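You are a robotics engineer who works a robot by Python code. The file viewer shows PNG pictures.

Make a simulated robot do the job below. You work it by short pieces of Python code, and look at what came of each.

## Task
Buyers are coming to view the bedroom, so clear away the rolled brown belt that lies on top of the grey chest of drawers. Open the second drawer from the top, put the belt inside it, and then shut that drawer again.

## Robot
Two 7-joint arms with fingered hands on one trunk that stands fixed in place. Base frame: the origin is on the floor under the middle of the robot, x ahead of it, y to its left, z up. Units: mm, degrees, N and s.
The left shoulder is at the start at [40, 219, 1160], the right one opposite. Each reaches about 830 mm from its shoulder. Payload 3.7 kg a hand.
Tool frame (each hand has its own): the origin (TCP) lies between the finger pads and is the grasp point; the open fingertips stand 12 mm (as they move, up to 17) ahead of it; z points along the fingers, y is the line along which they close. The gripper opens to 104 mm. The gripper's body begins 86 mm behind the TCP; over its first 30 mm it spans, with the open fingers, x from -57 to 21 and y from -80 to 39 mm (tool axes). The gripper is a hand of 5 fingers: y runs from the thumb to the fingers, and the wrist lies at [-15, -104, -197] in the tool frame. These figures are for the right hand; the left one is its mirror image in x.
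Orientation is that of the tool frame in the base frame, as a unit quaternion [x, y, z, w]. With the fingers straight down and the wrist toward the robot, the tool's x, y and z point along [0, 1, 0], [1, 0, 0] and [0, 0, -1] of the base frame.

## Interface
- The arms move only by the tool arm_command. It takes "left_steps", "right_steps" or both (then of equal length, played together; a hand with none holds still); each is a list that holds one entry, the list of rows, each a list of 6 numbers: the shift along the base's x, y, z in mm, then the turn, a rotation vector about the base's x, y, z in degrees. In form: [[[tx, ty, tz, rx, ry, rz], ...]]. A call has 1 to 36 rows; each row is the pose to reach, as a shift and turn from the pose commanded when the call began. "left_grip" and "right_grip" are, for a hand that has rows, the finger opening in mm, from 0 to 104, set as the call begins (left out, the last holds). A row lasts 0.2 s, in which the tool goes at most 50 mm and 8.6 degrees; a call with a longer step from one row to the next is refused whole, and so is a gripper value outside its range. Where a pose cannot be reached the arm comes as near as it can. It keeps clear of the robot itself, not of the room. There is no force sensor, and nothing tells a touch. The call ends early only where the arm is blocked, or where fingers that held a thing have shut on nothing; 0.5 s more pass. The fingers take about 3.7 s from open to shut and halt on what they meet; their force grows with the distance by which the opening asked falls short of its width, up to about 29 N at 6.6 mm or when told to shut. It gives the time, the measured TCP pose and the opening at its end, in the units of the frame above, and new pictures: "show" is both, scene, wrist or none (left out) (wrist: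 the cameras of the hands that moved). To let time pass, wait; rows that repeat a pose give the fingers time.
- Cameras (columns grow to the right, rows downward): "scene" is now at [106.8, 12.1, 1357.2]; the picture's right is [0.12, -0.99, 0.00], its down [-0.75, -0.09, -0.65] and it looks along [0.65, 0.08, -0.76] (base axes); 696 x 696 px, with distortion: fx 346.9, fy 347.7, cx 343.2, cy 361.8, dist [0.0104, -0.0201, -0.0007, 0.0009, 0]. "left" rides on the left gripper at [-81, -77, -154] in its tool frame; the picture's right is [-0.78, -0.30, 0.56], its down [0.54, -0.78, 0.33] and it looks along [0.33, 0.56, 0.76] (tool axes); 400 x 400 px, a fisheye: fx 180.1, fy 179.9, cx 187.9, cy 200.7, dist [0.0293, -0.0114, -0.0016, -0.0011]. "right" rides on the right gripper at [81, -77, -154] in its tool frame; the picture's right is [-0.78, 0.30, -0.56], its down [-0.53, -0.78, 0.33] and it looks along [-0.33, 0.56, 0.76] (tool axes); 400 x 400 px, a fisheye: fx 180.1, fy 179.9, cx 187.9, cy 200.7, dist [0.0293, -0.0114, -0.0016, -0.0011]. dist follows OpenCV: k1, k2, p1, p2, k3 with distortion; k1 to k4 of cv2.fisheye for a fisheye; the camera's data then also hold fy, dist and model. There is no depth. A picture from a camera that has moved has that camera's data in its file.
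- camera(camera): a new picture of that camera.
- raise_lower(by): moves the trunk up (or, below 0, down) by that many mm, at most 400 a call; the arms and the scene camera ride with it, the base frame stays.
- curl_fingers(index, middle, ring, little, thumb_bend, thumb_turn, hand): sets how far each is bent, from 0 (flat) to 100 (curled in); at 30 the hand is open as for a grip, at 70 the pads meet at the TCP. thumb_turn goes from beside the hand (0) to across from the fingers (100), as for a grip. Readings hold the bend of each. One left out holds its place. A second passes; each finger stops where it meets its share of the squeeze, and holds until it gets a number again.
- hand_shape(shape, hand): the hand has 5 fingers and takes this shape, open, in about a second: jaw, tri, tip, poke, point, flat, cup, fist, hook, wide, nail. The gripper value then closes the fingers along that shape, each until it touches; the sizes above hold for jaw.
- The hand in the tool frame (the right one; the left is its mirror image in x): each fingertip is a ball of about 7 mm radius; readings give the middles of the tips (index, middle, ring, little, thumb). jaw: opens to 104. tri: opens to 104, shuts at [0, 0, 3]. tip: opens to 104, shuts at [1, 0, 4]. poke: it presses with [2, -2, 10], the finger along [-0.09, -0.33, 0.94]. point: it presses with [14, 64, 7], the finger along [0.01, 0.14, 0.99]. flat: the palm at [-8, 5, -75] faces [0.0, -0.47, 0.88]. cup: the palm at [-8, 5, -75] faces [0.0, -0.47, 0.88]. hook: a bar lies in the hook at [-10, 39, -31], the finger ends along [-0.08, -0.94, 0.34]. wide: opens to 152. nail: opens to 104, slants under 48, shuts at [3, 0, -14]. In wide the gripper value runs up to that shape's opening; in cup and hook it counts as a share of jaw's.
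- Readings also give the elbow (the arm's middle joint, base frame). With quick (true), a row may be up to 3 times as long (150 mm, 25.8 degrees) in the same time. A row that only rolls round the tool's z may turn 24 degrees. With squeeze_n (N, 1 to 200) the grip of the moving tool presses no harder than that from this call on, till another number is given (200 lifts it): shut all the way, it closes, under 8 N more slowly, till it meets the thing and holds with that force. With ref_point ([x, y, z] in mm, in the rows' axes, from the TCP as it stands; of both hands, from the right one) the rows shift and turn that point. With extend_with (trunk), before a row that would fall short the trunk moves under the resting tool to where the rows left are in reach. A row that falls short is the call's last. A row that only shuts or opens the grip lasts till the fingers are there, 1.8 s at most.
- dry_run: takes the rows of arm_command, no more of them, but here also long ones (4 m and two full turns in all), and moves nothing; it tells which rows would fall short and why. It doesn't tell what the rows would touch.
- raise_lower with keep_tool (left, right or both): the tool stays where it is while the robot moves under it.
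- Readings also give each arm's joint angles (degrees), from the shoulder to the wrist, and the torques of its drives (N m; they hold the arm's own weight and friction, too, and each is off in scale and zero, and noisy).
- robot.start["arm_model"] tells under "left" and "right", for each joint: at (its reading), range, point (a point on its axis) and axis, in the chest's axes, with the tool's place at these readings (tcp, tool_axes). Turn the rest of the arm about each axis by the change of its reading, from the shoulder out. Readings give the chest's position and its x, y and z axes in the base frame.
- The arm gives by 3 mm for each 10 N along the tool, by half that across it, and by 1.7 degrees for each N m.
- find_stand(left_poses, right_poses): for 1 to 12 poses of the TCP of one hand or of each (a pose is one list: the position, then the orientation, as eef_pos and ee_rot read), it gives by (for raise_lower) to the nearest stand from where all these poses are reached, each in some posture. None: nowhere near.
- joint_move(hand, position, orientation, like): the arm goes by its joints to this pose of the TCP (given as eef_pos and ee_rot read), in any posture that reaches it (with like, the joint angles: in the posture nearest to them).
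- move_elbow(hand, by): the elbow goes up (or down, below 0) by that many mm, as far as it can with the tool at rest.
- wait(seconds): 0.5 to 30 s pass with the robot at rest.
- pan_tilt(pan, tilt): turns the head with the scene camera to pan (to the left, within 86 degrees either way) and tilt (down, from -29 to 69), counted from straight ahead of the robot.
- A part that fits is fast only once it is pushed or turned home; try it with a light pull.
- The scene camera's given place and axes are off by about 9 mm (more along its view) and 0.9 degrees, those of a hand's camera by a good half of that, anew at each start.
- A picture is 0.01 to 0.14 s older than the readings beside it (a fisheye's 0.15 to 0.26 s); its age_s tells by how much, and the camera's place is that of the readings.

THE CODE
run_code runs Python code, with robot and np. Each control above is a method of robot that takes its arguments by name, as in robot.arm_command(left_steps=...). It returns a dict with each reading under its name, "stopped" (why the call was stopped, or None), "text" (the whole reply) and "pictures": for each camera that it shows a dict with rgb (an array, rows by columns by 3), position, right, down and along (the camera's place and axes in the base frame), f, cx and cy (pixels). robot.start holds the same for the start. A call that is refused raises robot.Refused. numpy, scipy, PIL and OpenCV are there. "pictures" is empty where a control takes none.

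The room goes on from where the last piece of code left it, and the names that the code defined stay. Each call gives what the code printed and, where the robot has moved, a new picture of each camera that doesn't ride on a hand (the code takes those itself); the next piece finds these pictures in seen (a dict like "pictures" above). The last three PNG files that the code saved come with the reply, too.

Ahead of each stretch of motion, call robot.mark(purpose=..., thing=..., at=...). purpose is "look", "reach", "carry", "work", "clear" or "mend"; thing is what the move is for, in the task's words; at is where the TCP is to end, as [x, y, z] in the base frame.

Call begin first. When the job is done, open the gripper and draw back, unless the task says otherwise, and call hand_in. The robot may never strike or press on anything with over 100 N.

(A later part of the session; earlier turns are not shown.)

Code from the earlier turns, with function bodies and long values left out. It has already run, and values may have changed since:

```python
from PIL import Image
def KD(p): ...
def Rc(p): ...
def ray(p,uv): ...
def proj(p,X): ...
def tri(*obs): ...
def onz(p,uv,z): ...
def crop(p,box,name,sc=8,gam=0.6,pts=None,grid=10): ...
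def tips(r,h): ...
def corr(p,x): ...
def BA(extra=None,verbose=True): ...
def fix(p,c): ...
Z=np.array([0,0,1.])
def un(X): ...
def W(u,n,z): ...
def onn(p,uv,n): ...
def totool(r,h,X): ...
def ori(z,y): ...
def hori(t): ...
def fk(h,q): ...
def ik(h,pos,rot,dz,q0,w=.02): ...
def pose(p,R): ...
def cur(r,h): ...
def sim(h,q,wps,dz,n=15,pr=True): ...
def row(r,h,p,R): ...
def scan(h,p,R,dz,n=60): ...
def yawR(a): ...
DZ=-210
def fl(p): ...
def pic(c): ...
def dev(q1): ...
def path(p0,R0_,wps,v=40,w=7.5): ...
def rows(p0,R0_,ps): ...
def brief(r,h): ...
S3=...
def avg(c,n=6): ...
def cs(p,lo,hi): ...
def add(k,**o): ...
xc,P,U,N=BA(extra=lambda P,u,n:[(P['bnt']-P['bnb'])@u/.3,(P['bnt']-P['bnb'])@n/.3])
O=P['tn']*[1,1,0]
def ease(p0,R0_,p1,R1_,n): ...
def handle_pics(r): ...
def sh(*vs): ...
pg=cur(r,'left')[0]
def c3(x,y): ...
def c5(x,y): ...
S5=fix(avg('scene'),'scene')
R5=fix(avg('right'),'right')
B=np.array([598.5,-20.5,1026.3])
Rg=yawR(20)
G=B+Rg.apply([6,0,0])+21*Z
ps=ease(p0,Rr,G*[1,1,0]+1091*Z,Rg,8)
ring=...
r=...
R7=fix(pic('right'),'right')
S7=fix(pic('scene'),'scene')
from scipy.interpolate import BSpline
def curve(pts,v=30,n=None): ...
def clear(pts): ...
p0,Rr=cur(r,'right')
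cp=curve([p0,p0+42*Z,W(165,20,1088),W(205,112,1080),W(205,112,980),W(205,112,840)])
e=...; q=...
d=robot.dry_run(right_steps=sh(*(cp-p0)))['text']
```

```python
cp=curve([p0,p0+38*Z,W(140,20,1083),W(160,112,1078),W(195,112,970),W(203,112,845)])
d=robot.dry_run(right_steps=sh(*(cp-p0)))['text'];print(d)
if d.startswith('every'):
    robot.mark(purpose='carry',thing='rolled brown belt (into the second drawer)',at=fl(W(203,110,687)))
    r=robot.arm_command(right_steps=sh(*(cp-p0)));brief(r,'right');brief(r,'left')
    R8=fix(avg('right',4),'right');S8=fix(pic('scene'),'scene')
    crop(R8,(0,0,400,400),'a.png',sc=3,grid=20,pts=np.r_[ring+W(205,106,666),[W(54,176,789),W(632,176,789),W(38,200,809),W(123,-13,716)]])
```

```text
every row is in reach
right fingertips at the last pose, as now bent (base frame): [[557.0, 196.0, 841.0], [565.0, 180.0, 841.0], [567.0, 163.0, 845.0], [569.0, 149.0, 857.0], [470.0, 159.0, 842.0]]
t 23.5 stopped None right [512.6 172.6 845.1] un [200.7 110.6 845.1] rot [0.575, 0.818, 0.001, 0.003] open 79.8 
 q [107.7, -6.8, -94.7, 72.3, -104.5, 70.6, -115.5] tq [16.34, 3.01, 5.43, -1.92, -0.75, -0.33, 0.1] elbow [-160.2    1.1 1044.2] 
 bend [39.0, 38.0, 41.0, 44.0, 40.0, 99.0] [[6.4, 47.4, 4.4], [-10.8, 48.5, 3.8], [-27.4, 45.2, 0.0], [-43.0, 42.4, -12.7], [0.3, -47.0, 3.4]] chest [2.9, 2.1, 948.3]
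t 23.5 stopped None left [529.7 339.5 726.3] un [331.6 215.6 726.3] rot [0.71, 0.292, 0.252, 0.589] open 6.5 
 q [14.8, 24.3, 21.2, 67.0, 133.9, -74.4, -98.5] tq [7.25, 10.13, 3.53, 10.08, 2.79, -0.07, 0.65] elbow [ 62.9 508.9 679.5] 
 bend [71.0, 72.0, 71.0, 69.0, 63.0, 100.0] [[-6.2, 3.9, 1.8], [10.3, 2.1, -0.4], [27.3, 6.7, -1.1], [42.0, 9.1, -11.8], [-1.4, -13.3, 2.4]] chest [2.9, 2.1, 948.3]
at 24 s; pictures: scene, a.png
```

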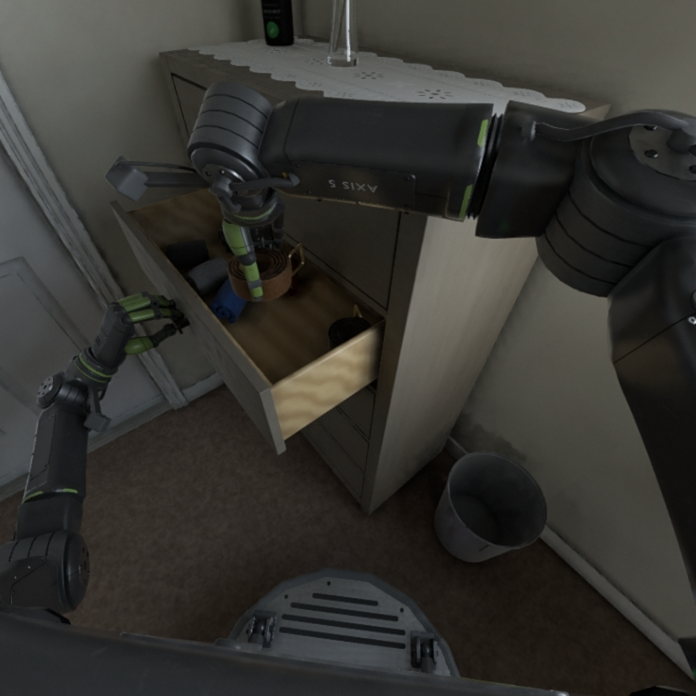

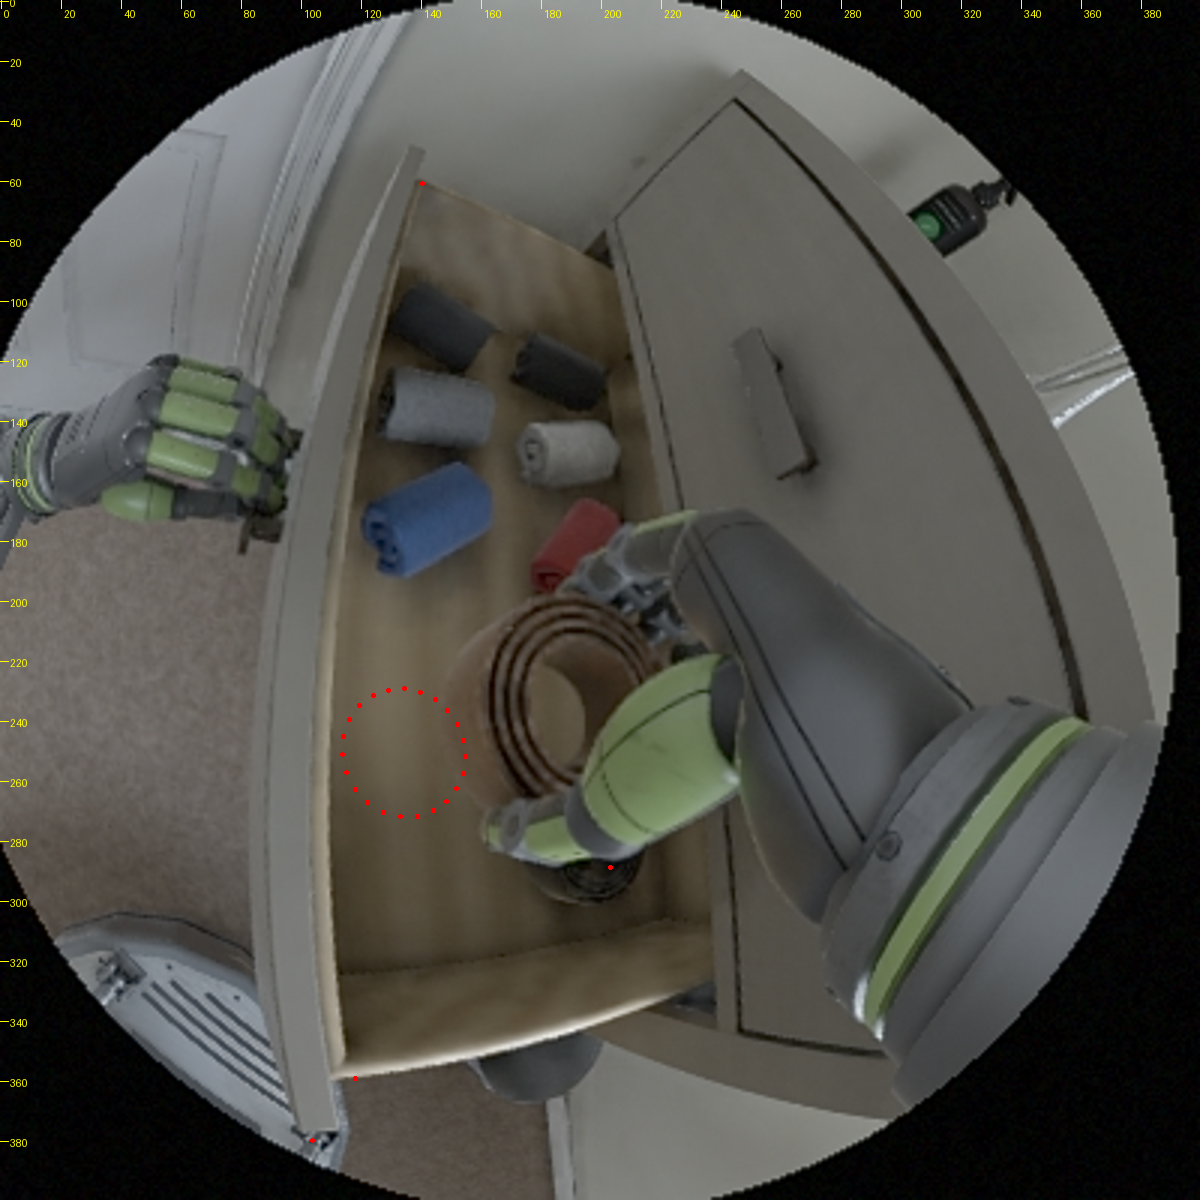

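```python
crop(cs(R8,0,110),(85,280,250,385),'a.png',sc=7,gam=.6)
crop(cs(R8,0,130),(105,100,225,210),'b.png',sc=9,gam=.7)
crop(cs(S5,0,90),(190,225,320,335),'c.png',sc=9,gam=.7)
```

```text
at 24 s; pictures: a.png, b.png, c.png
```

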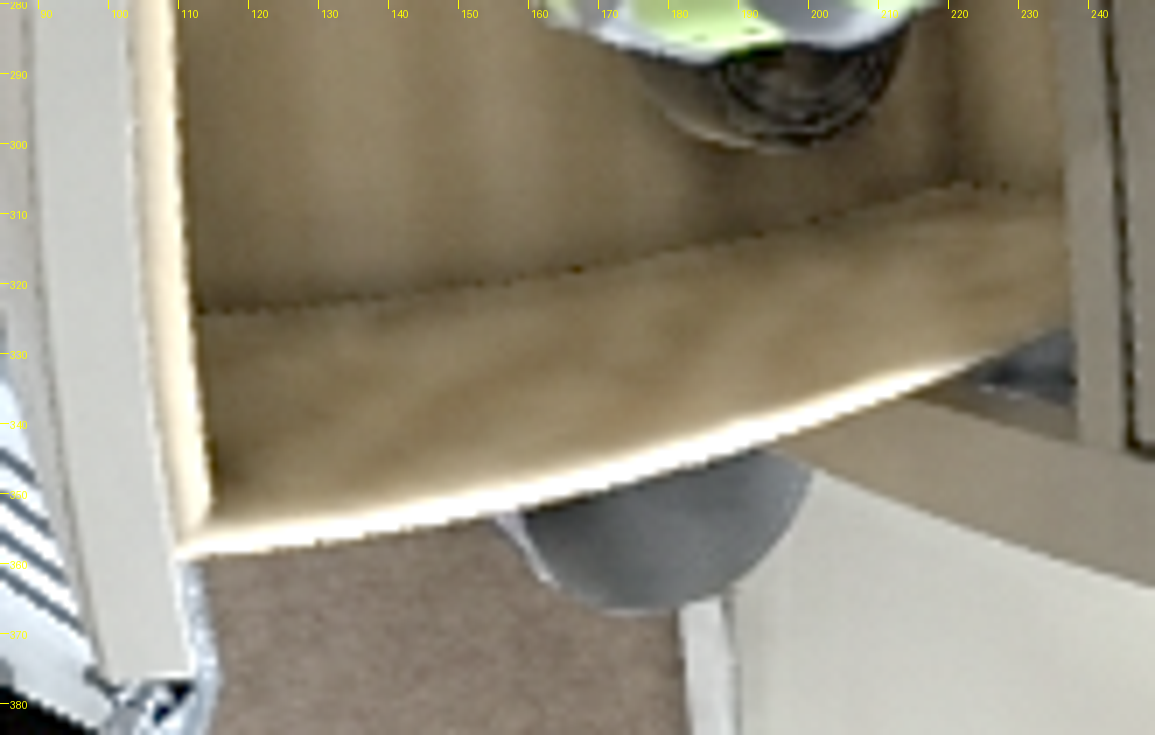

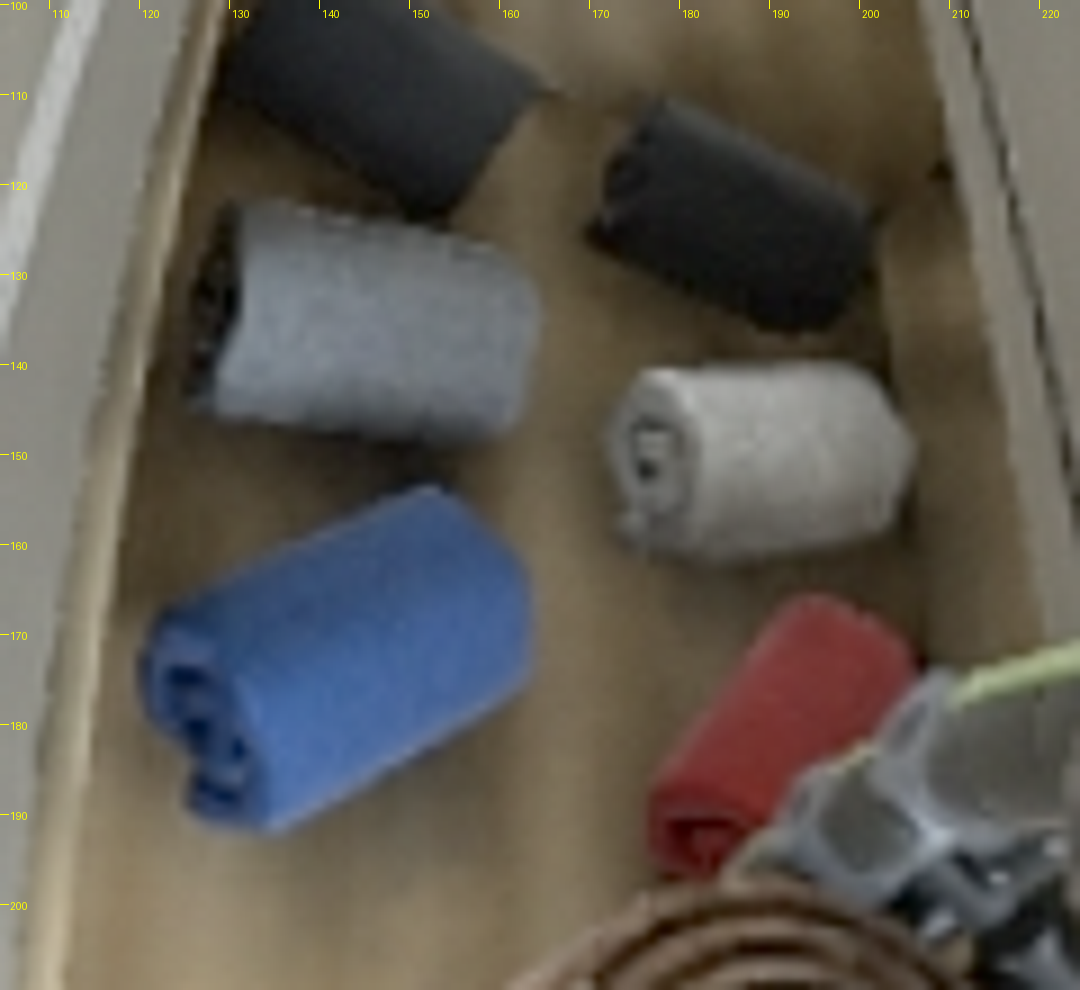

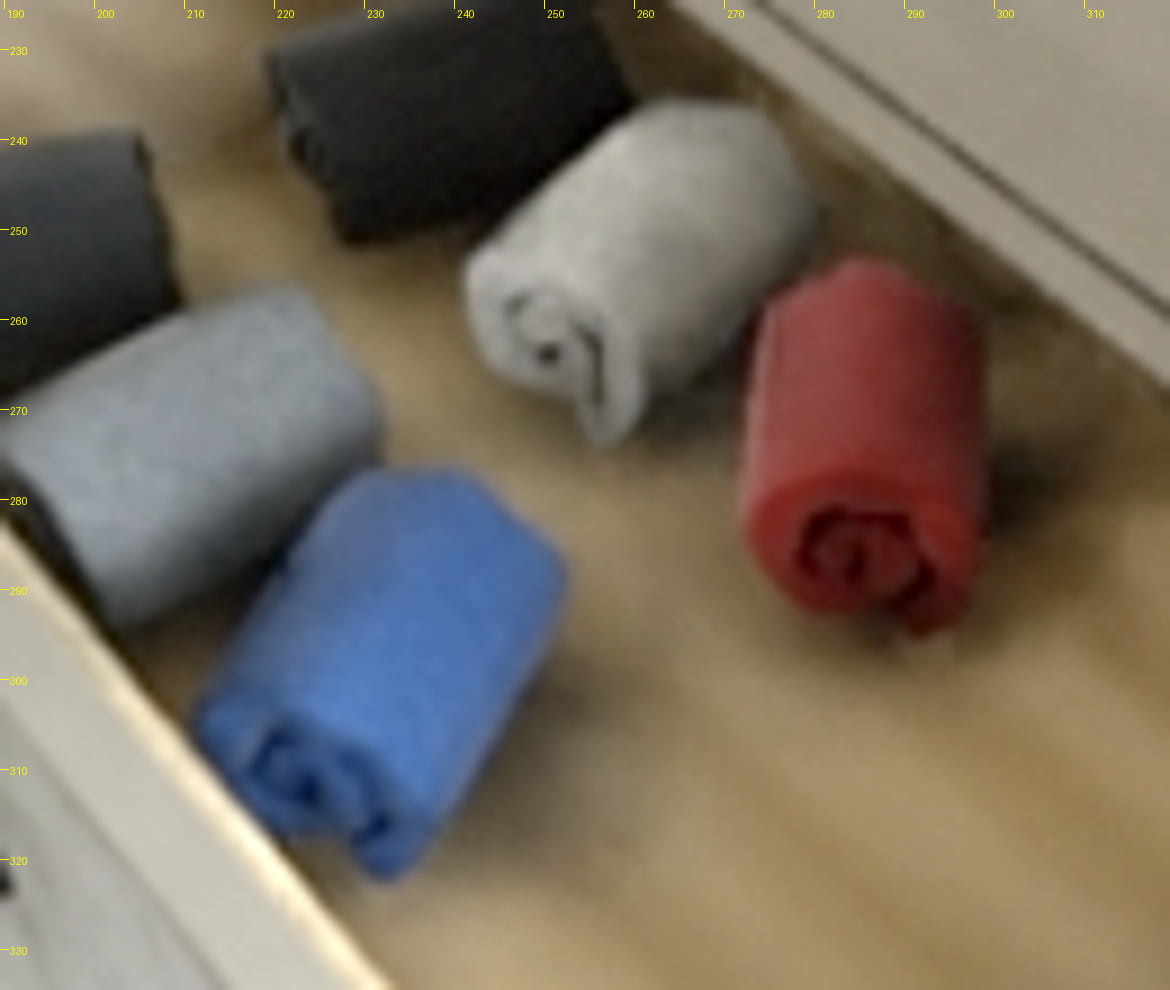

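```python
for nm,o in dict(inner=[(R8,(114.7,354.3)),(S5,(273,381.5)),(R5,(38.3,227.3))],fo=[(R8,(99,377)),(S5,(260.5,390.3)),(R5,(28,236))],
  whitehole=[(R8,(176.3,151)),(S5,(250.3,263.7))],whitetip=[(R8,(173.5,159.5)),(S5,(256.3,273.6))],bluetip=[(R8,(125.5,189.5)),(S5,(231.7,322))],bluehole=[(R8,(126.3,180.3)),(S5,(223.5,311.7))],
  greytip=[(R8,(125.3,144.8)),(S5,(202.3,294.3))],blacktip=[(R8,(169.7,125.3)),(S5,(227.3,251))],red=[(R8,(181,193)),(S5,(283.5,286.5))]).items():
    X,e=tri(*o);print(nm,un(X),e)
def onu(p,uv,u):
    o,d=ray(p,uv);return o+d*(u-(o-O)@U)/(d@U)
for zt in(788,792):
  us=[un(onz(R8,uv,zt))[0] for uv in[(120,354),(150,349.6),(180,342.3)]];print(zt,us)
  print([un(onu(R8,uv,np.mean(us))) for uv in[(114,324),(138,321.7),(167,317.8),(193,312.8),(222,305.5)]])
print(un(R8['position']))
```

```text
inner [ 58.  175.9 782.7] [array([1.7, 0.1]), array([0.4, 1.2]), array([-0.8, -0.5])]
fo [ 39.  201.9 805.4] [array([2.3, 0.5]), array([-0. ,  1.8]), array([-0.7, -0.8])]
whitehole [464.6   5.2 676.3] [array([ 0.1, -0. ]), array([-0. ,  0.1])]
whitetip [450.7   1.9 655.1] [array([ 0.1, -0. ]), array([-0.1,  0.1])]
bluetip [332.2 127.1 659.8] [array([0.6, 0.1]), array([-0.5,  0.3])]
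bluehole [340.5 133.8 685.5] [array([0.5, 0.1]), array([-0.5,  0.3])]
greytip [445.9 138.9 664.2] [array([1.1, 0.3]), array([-1.2,  0.5])]
blacktip [579.5  11.5 654.9] [array([ 0.2, -0. ]), array([-0.1,  0.2])]
red [343.   -5.8 676.2] [array([ 1.2, -0.2]), array([-0.8,  1.1])]
788 [np.float64(60.5), np.float64(60.2), np.float64(60.5)]
[array([ 60.4, 149.9, 652.5]), array([ 60.4, 101.5, 651.4]), array([ 60.4,  38.4, 653.8]), array([ 60.4, -26.6, 656.4]), array([  60.4, -115.1,  659.7])]
792 [np.float64(62.5), np.float64(62.1), np.float64(62.5)]
[array([ 62.4, 151.2, 659.1]), array([ 62.4, 103.6, 657.9]), array([ 62.4,  41.7, 660.3]), array([ 62.4, -22.1, 662.9]), array([  62.4, -109. ,  666.1])]
[ 166.7  215.7 1005.3]
at 24 s; pictures: none, as the robot has not moved
```

```python
p0,Rr=cur(r,'right');tgt=W(203,111,681)
fr=np.cumsum([10,20,27,27,25,20,14,9,6,4,2]);fr=fr/fr[-1]
r=robot.arm_command(right_steps=sh(*[(tgt-p0)*f for f in fr]));brief(r,'right')
R9=fix(avg('right',3),'right');S9=fix(avg('scene',3),'scene')
crop(R9,(0,0,400,400),'a.png',sc=3,grid=20)
crop(cs(S9,0,90),(170,230,400,420),'b.png',sc=5,gam=.6,grid=20)
```

```text
t 26.0 stopped None right [515.1 174.4 682. ] un [203.7 110.1 682. ] rot [0.575, 0.818, 0.001, 0.002] open 79.8 
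 q [82.9, -7.1, -94.1, 72.6, -130.4, 68.3, -111.3] tq [15.92, -0.69, 5.73, 0.57, -0.94, -0.3, 0.16] elbow [-150.2   -9.5  908.6] 
 bend [39.0, 38.0, 41.0, 44.0, 40.0, 99.0] [[6.4, 47.4, 4.4], [-10.8, 48.5, 3.8], [-27.4, 45.2, 0.0], [-43.0, 42.4, -12.7], [0.3, -47.0, 3.4]] chest [3.0, 2.3, 948.1]
at 26 s; pictures: scene, a.png, b.png
```

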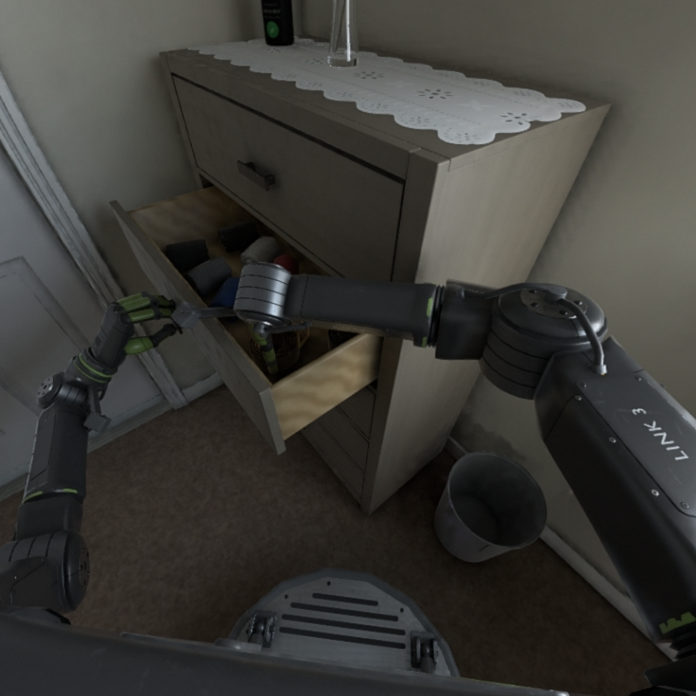

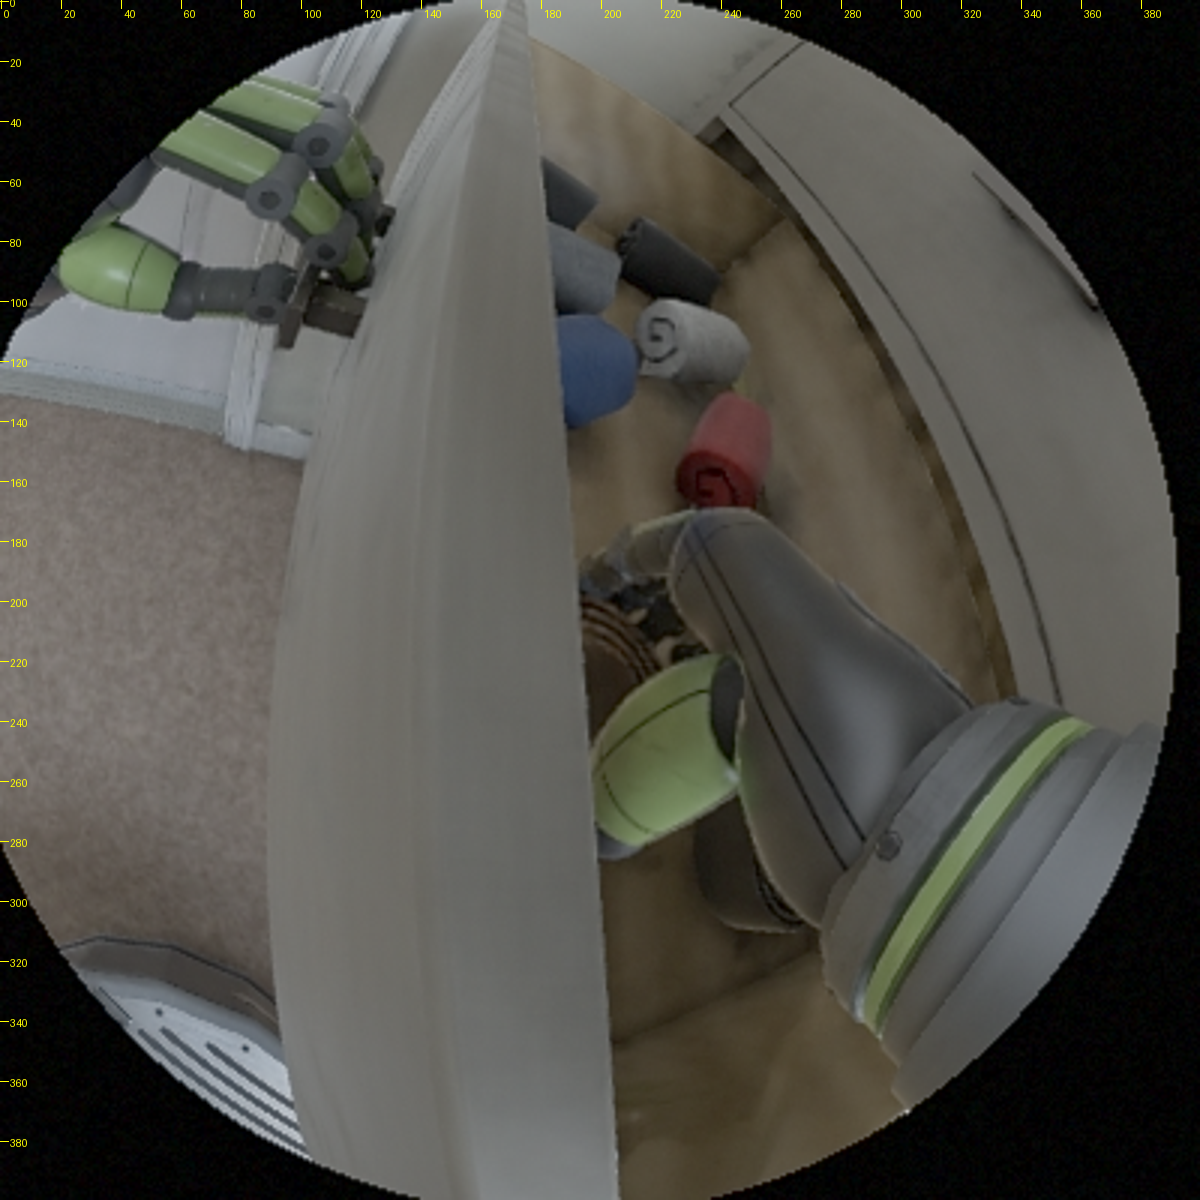

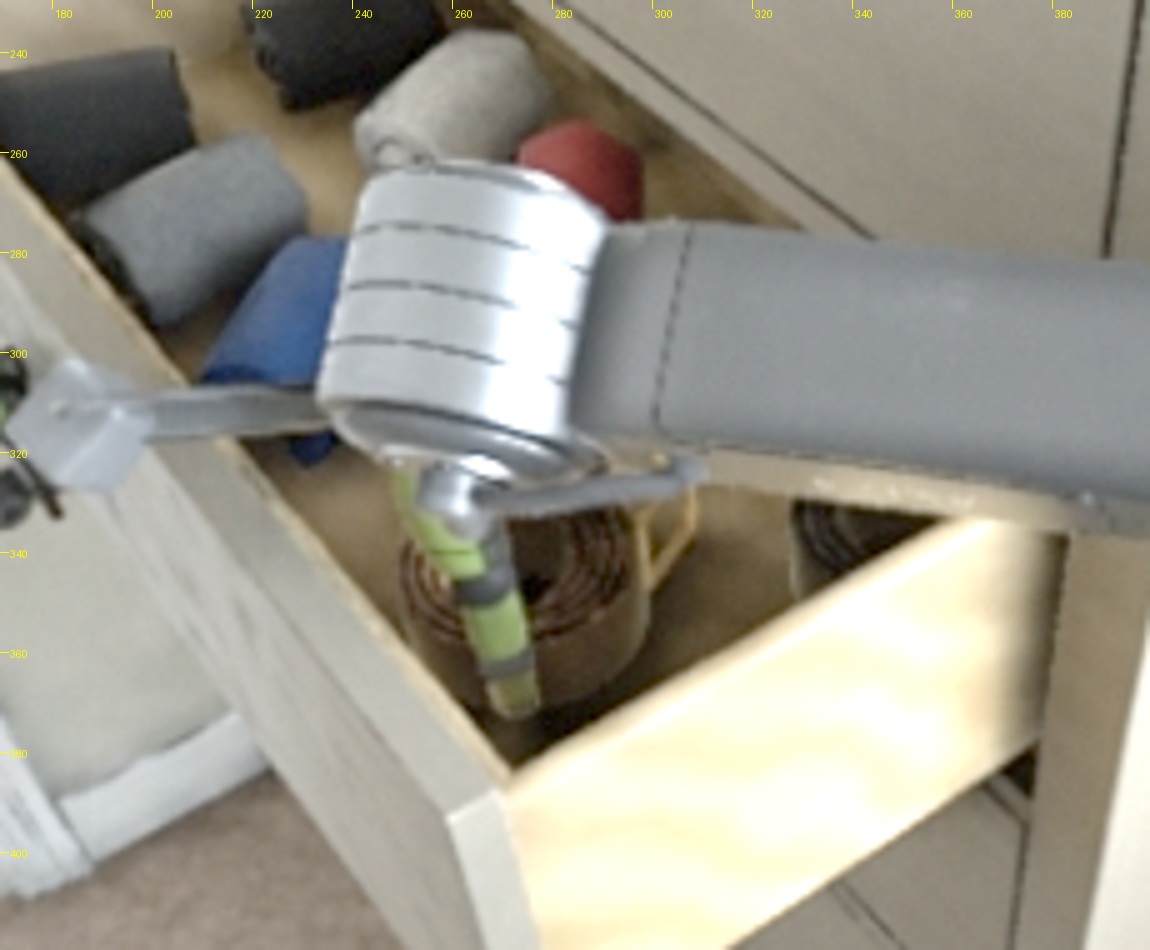

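```python
def c3b(x,y): return (x/3-.5,y/3-.5)
for z in(650,654,658,662,666):
    print(z,[un(onz(R9,c3b(*uv),z))[:2] for uv in[(630,1041),(720,998),(800,951)]],[un(onz(R8,uv,z))[:2] for uv in[(138,321.7),(167,317.8),(193,312.8)]])
for nm,o in dict(whitehole=[(R8,(176.3,151)),(S5,(250.3,263.7)),(R9,c3b(655,341))],whitetip=[(R8,(173.5,159.5)),(S5,(256.3,273.6)),(R9,c3b(645,373))]).items():
    X,e=tri(*o);print(nm,un(X),e)
crop(cs(R9,0,100),(190,250,300,370),'a.png',sc=8,gam=.6)
crop(cs(R9,0,130),(190,60,280,180),'b.png',sc=8,gam=.7)
print(un(R9['position']),[un(onn(R9,c3b(*uv),n)) for uv,n in[((415,700),201),((585,700),183)]])
```

```text
650 [array([53.8, 61. ]), array([55.7, -0.4]), array([ 58.5, -77.4])] [array([ 60. , 101.1]), array([59.2, 36.5]), array([ 58.4, -31. ])]
654 [array([56.2, 64.2]), array([58. ,  4.1]), array([ 60.8, -71.3])] [array([ 61.2, 102.4]), array([60.4, 38.5]), array([ 59.7, -28.3])]
658 [array([58.6, 67.5]), array([60.4,  8.6]), array([ 63.1, -65.2])] [array([ 62.4, 103.7]), array([61.7, 40.5]), array([ 60.9, -25.5])]
662 [array([61. , 70.7]), array([62.7, 13.2]), array([ 65.4, -59.1])] [array([ 63.6, 104.9]), array([62.9, 42.5]), array([ 62.1, -22.7])]
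666 [array([63.4, 73.9]), array([65.1, 17.7]), array([ 67.7, -53. ])] [array([ 64.8, 106.2]), array([64.1, 44.5]), array([ 63.3, -19.9])]
whitehole [463.8   4.8 676.2] [array([0.2, 0.3]), array([0.3, 0.2]), array([-0.3, -0.8])]
whitetip [446.6   3.1 658.3] [array([0.4, 0.5]), array([ 0.1, -0. ]), array([-0.5, -0.7])]
[168.7 216.6 842.2] [array([178.6, 201. , 796.1]), array([179.5, 183. , 797.5])]
at 26 s; pictures: a.png, b.png
```

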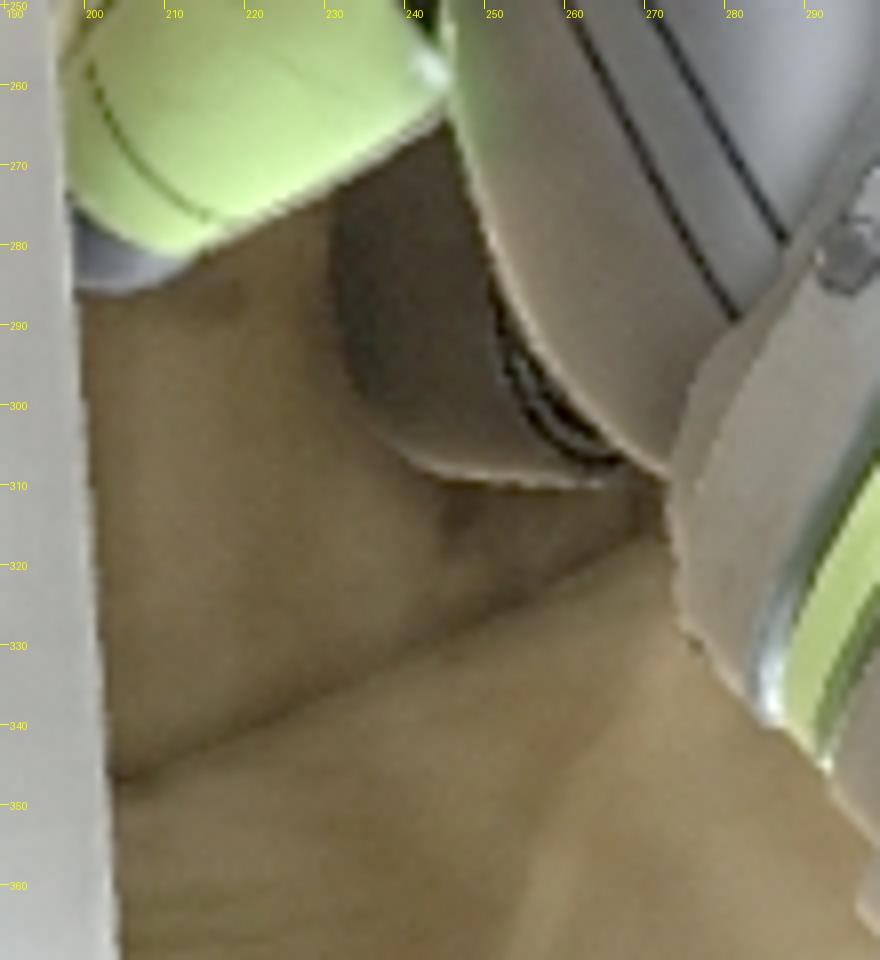

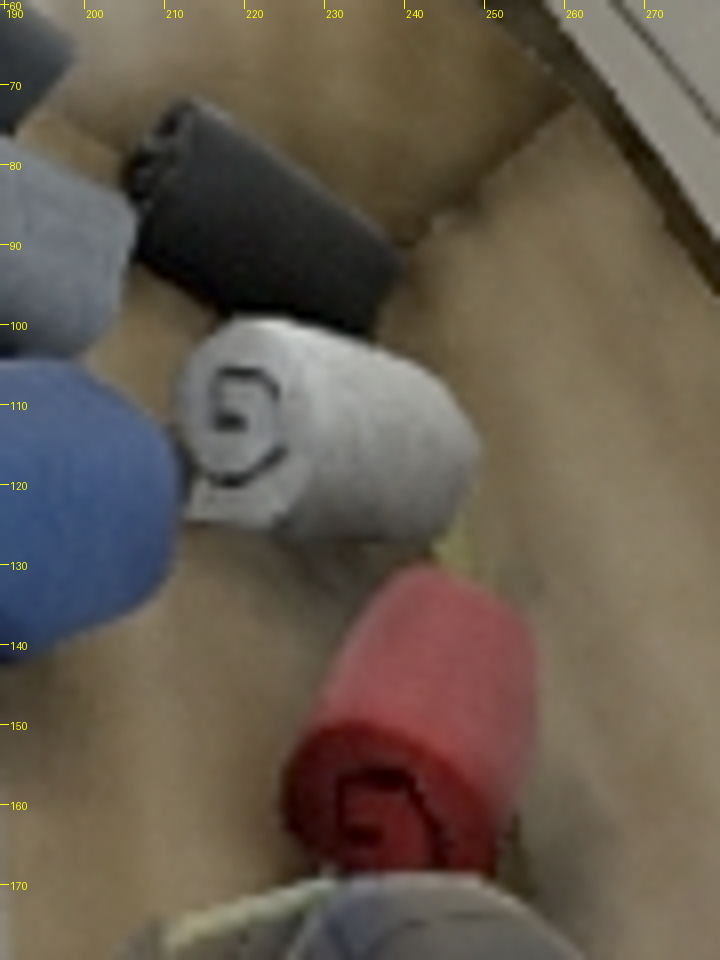

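```python
r=robot.arm_command(right_steps=sh(-3.5*Z));brief(r,'right')
```

```text
t 26.4 stopped None right [515.9 174.4 679.2] un [204.3 109.5 679.2] rot [0.575, 0.818, 0.002, 0.002] open 79.7 
 q [82.7, -7.1, -94.3, 72.5, -130.6, 68.0, -111.2] tq [13.79, -1.47, 4.62, 0.23, -0.71, -0.26, 0.17] elbow [-150.2   -5.5  908.5] 
 bend [39.0, 38.0, 41.0, 44.0, 40.0, 99.0] [[6.4, 47.4, 4.4], [-10.8, 48.5, 3.8], [-27.4, 45.2, 0.0], [-43.0, 42.4, -12.7], [0.3, -47.0, 3.4]] chest [2.9, 2.2, 948.1]
at 26 s; pictures: scene
```

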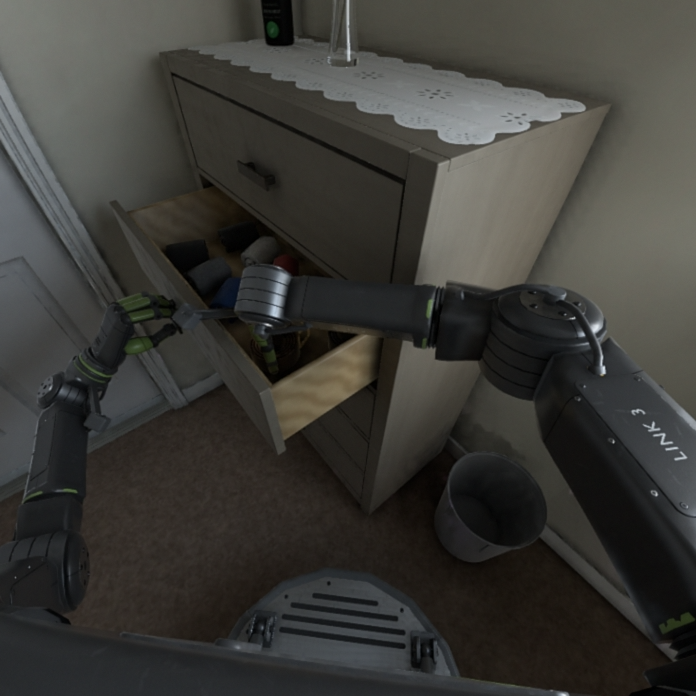

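```python
p0,Rr=cur(r,'right');end=W(90,150,915)
cp=curve([p0,p0+120*Z,W(203,115,890),end],v=34)
d=robot.dry_run(right_steps=sh(*(cp-p0)))['text'];print(d)
q=np.array(r['right_joint angles']);cl=[]
for p in cp:
    q,e,pts=ik('right',p,Rg,DZ,q);cl.append(round(clear(pts)))
print(cl)
if d.startswith('every'):
    robot.mark(purpose='clear',thing='rolled brown belt',at=fl(end))
    r=robot.arm_command(right_steps=sh(0*Z),right_grip=102);brief(r,'right')
    if r['right_opening']>95:
        r=robot.arm_command(right_steps=sh(*(cp-p0)));brief(r,'right');brief(r,'left')
    R10=fix(avg('right',3),'right');S10=fix(avg('scene',3),'scene')
    crop(R10,(0,0,400,400),'a.png',sc=3,grid=20)
    crop(fix(pic('left'),'left'),(120,150,280,300),'b.png',sc=7,gam=.45)
```

```text
every row is in reach
right fingertips at the last pose, as now bent (base frame): [[449.0, 145.0, 910.0], [457.0, 129.0, 910.0], [458.0, 113.0, 914.0], [461.0, 97.0, 926.0], [363.0, 107.0, 910.0]]
[71, 70, 70, 70, 71, 73, 77, 87, 101, 116, 128, 133]
t 27.9 stopped None right [515.6 175.5 677.6] un [204.9 110.5 677.6] rot [0.574, 0.819, 0.001, 0.003] open 96.6 
 q [82.6, -7.3, -94.4, 72.2, -130.7, 67.9, -111.2] tq [15.07, -0.74, 5.41, 0.95, -0.69, -0.13, 0.15] elbow [-151.6   -5.8  910.4] 
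 bend [32.0, 31.0, 31.0, 34.0, 35.0, 98.0] [[5.7, 55.8, 4.5], [-10.7, 57.7, 4.2], [-27.7, 57.6, -0.1], [-42.8, 53.1, -17.0], [0.2, -58.7, 2.0]] chest [2.9, 2.3, 948.1]
t 31.0 stopped None right [404.4 122.6 913. ] un [ 89.1 152.6 913. ] rot [0.575, 0.818, 0.002, 0.003] open 96.6 
 q [114.9, 4.0, -83.7, 99.0, -100.7, 85.3, -102.2] tq [12.31, 2.69, 5.0, -2.28, -0.74, -0.12, 0.09] elbow [-209.8  -31.9 1085.2] 
 bend [31.0, 31.0, 31.0, 33.0, 35.0, 97.0] [[6.7, 56.7, 2.5], [-10.7, 57.7, 4.2], [-27.7, 57.6, -0.1], [-42.2, 53.8, -17.2], [0.2, -58.7, 2.0]] chest [2.5, 1.9, 948.3]
t 31.0 stopped None left [530.2 338.4 726.3] un [331.1 214.5 726.3] rot [0.709, 0.292, 0.252, 0.591] open 6.6 
 q [14.9, 24.3, 21.3, 66.8, 134.0, -74.5, -98.5] tq [7.94, 10.45, 4.07, 10.9, 3.05, 0.01, 0.59] elbow [ 63.9 512.8 677.7] 
 bend [71.0, 72.0, 71.0, 70.0, 63.0, 100.0] [[-6.2, 3.9, 1.8], [10.3, 2.1, -0.4], [27.9, 7.3, -0.9], [42.0, 9.1, -11.8], [-1.2, -13.9, 1.8]] chest [2.5, 1.9, 948.3]
at 31 s; pictures: scene, a.png, b.png
```

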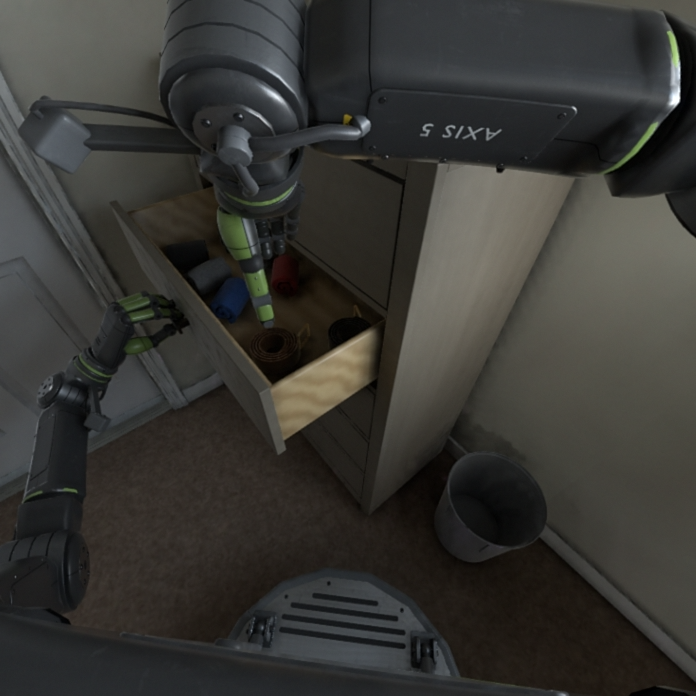

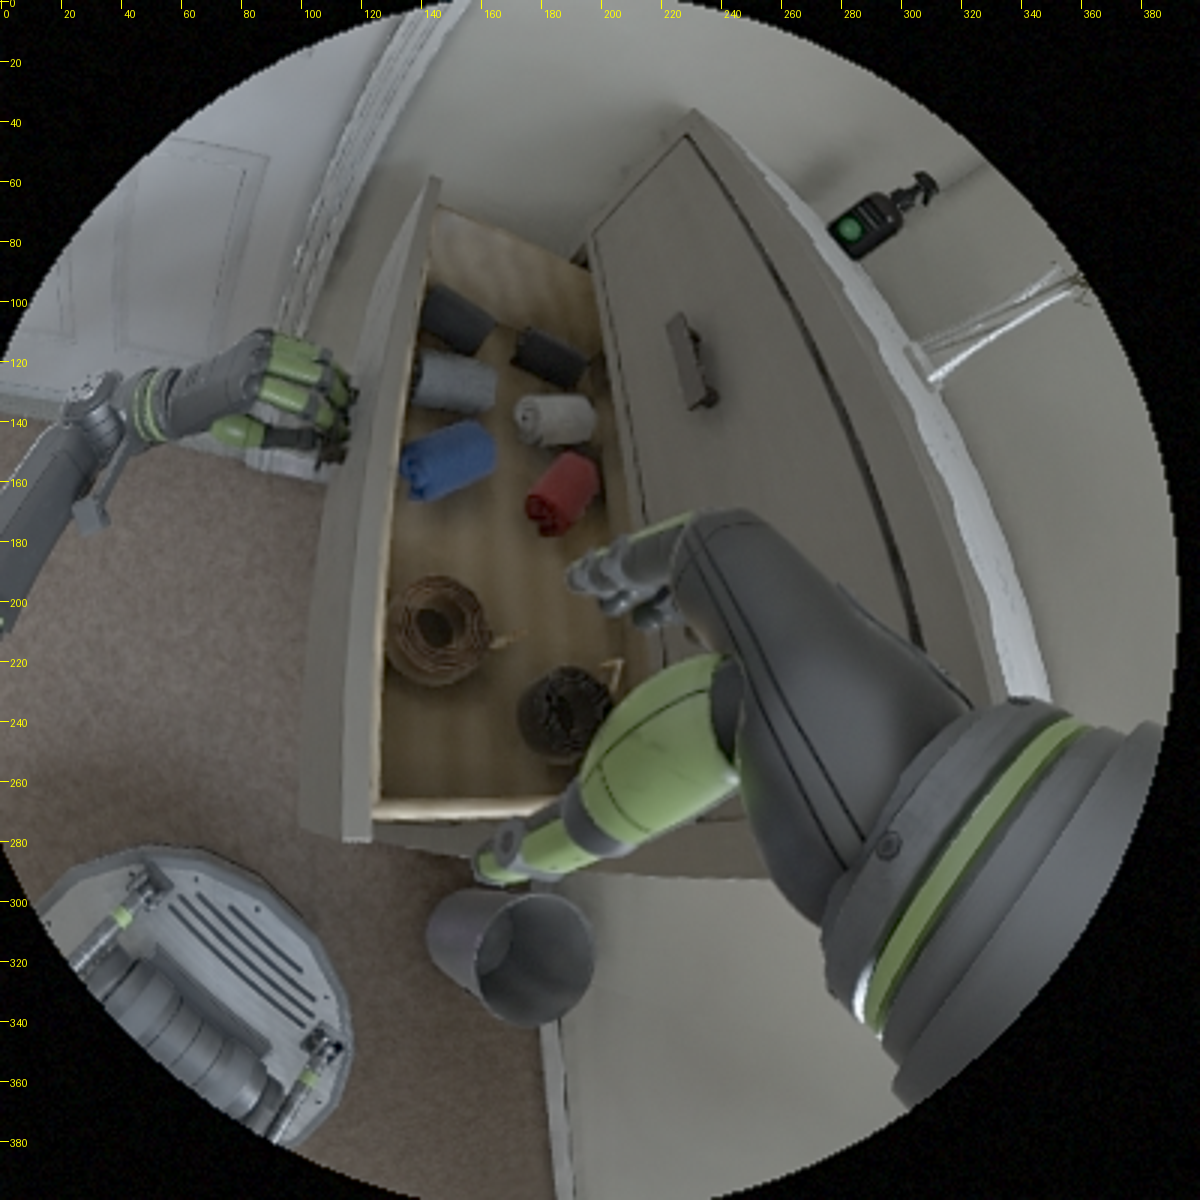

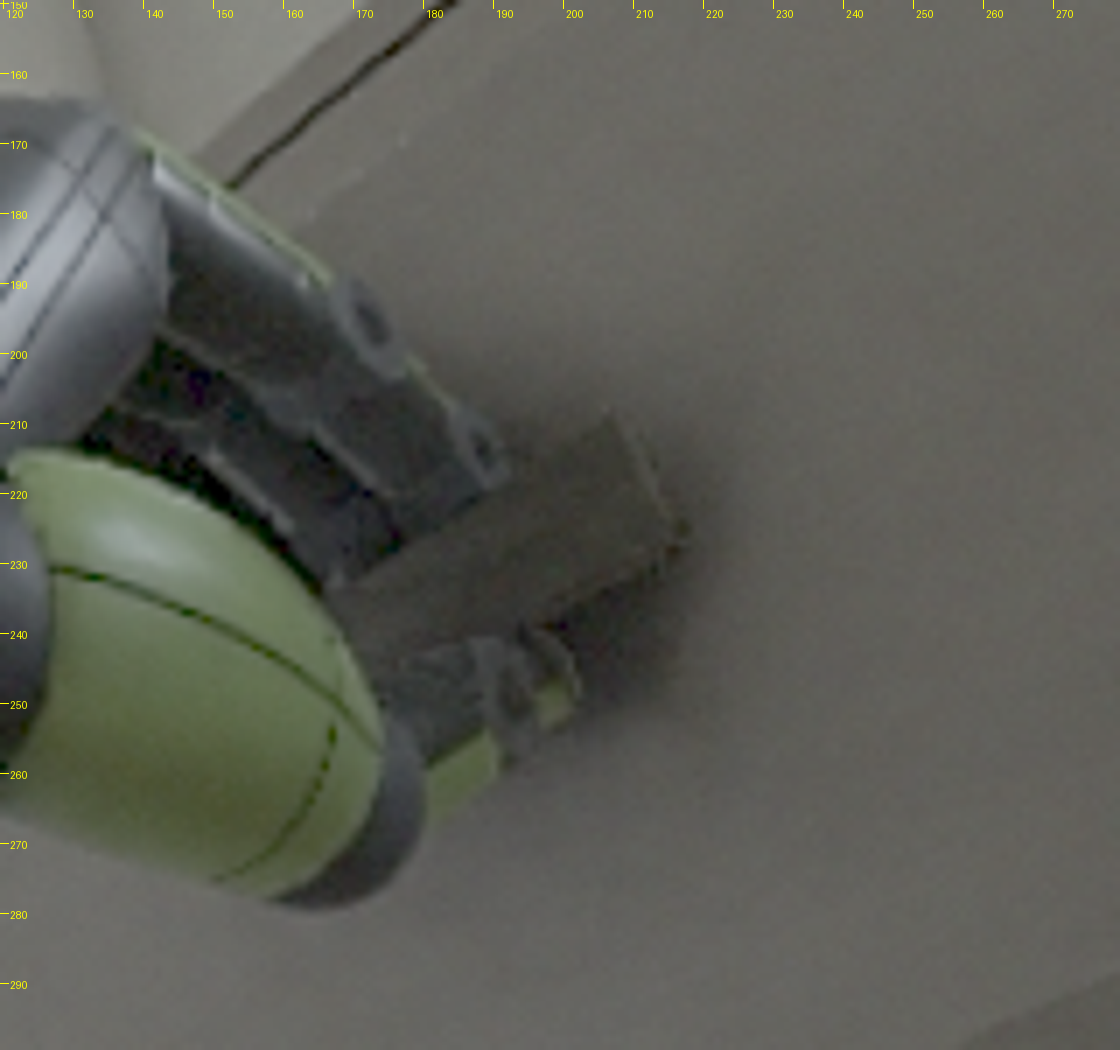

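```python
robot.mark(purpose='work',thing='second drawer from the top (push it shut)',at=fl(pg-2*N))
ds=[2,7,16,29,45,63,81,99,117,135,152,167,179,188,194,198,201,203]
r=robot.arm_command(left_steps=sh(*[-d*N for d in ds]));brief(r,'left')
R11=fix(avg('right',3),'right');S11=fix(avg('scene',4),'scene')
crop(R11,(120,60,300,310),'a.png',sc=5,grid=20)
crop(S11,(320,250,420,410),'b.png',sc=6);crop(S3,(320,250,420,410),'c.png',sc=6)
I=Image.new('RGB',(1200,960));I.paste(Image.open('c.png'),(0,0));I.paste(Image.open('b.png'),(600,0));I.save('b.png')
crop(fix(pic('left'),'left'),(0,0,400,400),'c.png',sc=3,gam=.5,grid=20)
```

```text
t 34.9 stopped None left [671.8 197.6 725.7] un [330.3  14.8 725.7] rot [0.708, 0.29, 0.253, 0.592] open 6.6 
 q [40.0, 10.2, 11.9, 40.1, 123.7, -68.9, -113.5] tq [11.98, 2.79, 1.72, 9.08, 1.72, 0.45, 0.32] elbow [ 93.5 367.2 720.7] 
 bend [72.0, 72.0, 71.0, 70.0, 63.0, 100.0] [[-6.1, 3.0, 1.1], [10.3, 2.1, -0.4], [27.2, 6.7, -1.6], [43.4, 9.4, -11.7], [-1.2, -13.9, 1.8]] chest [0.9, 1.8, 948.8]
at 35 s; pictures: scene, a.png, b.png, c.png
```

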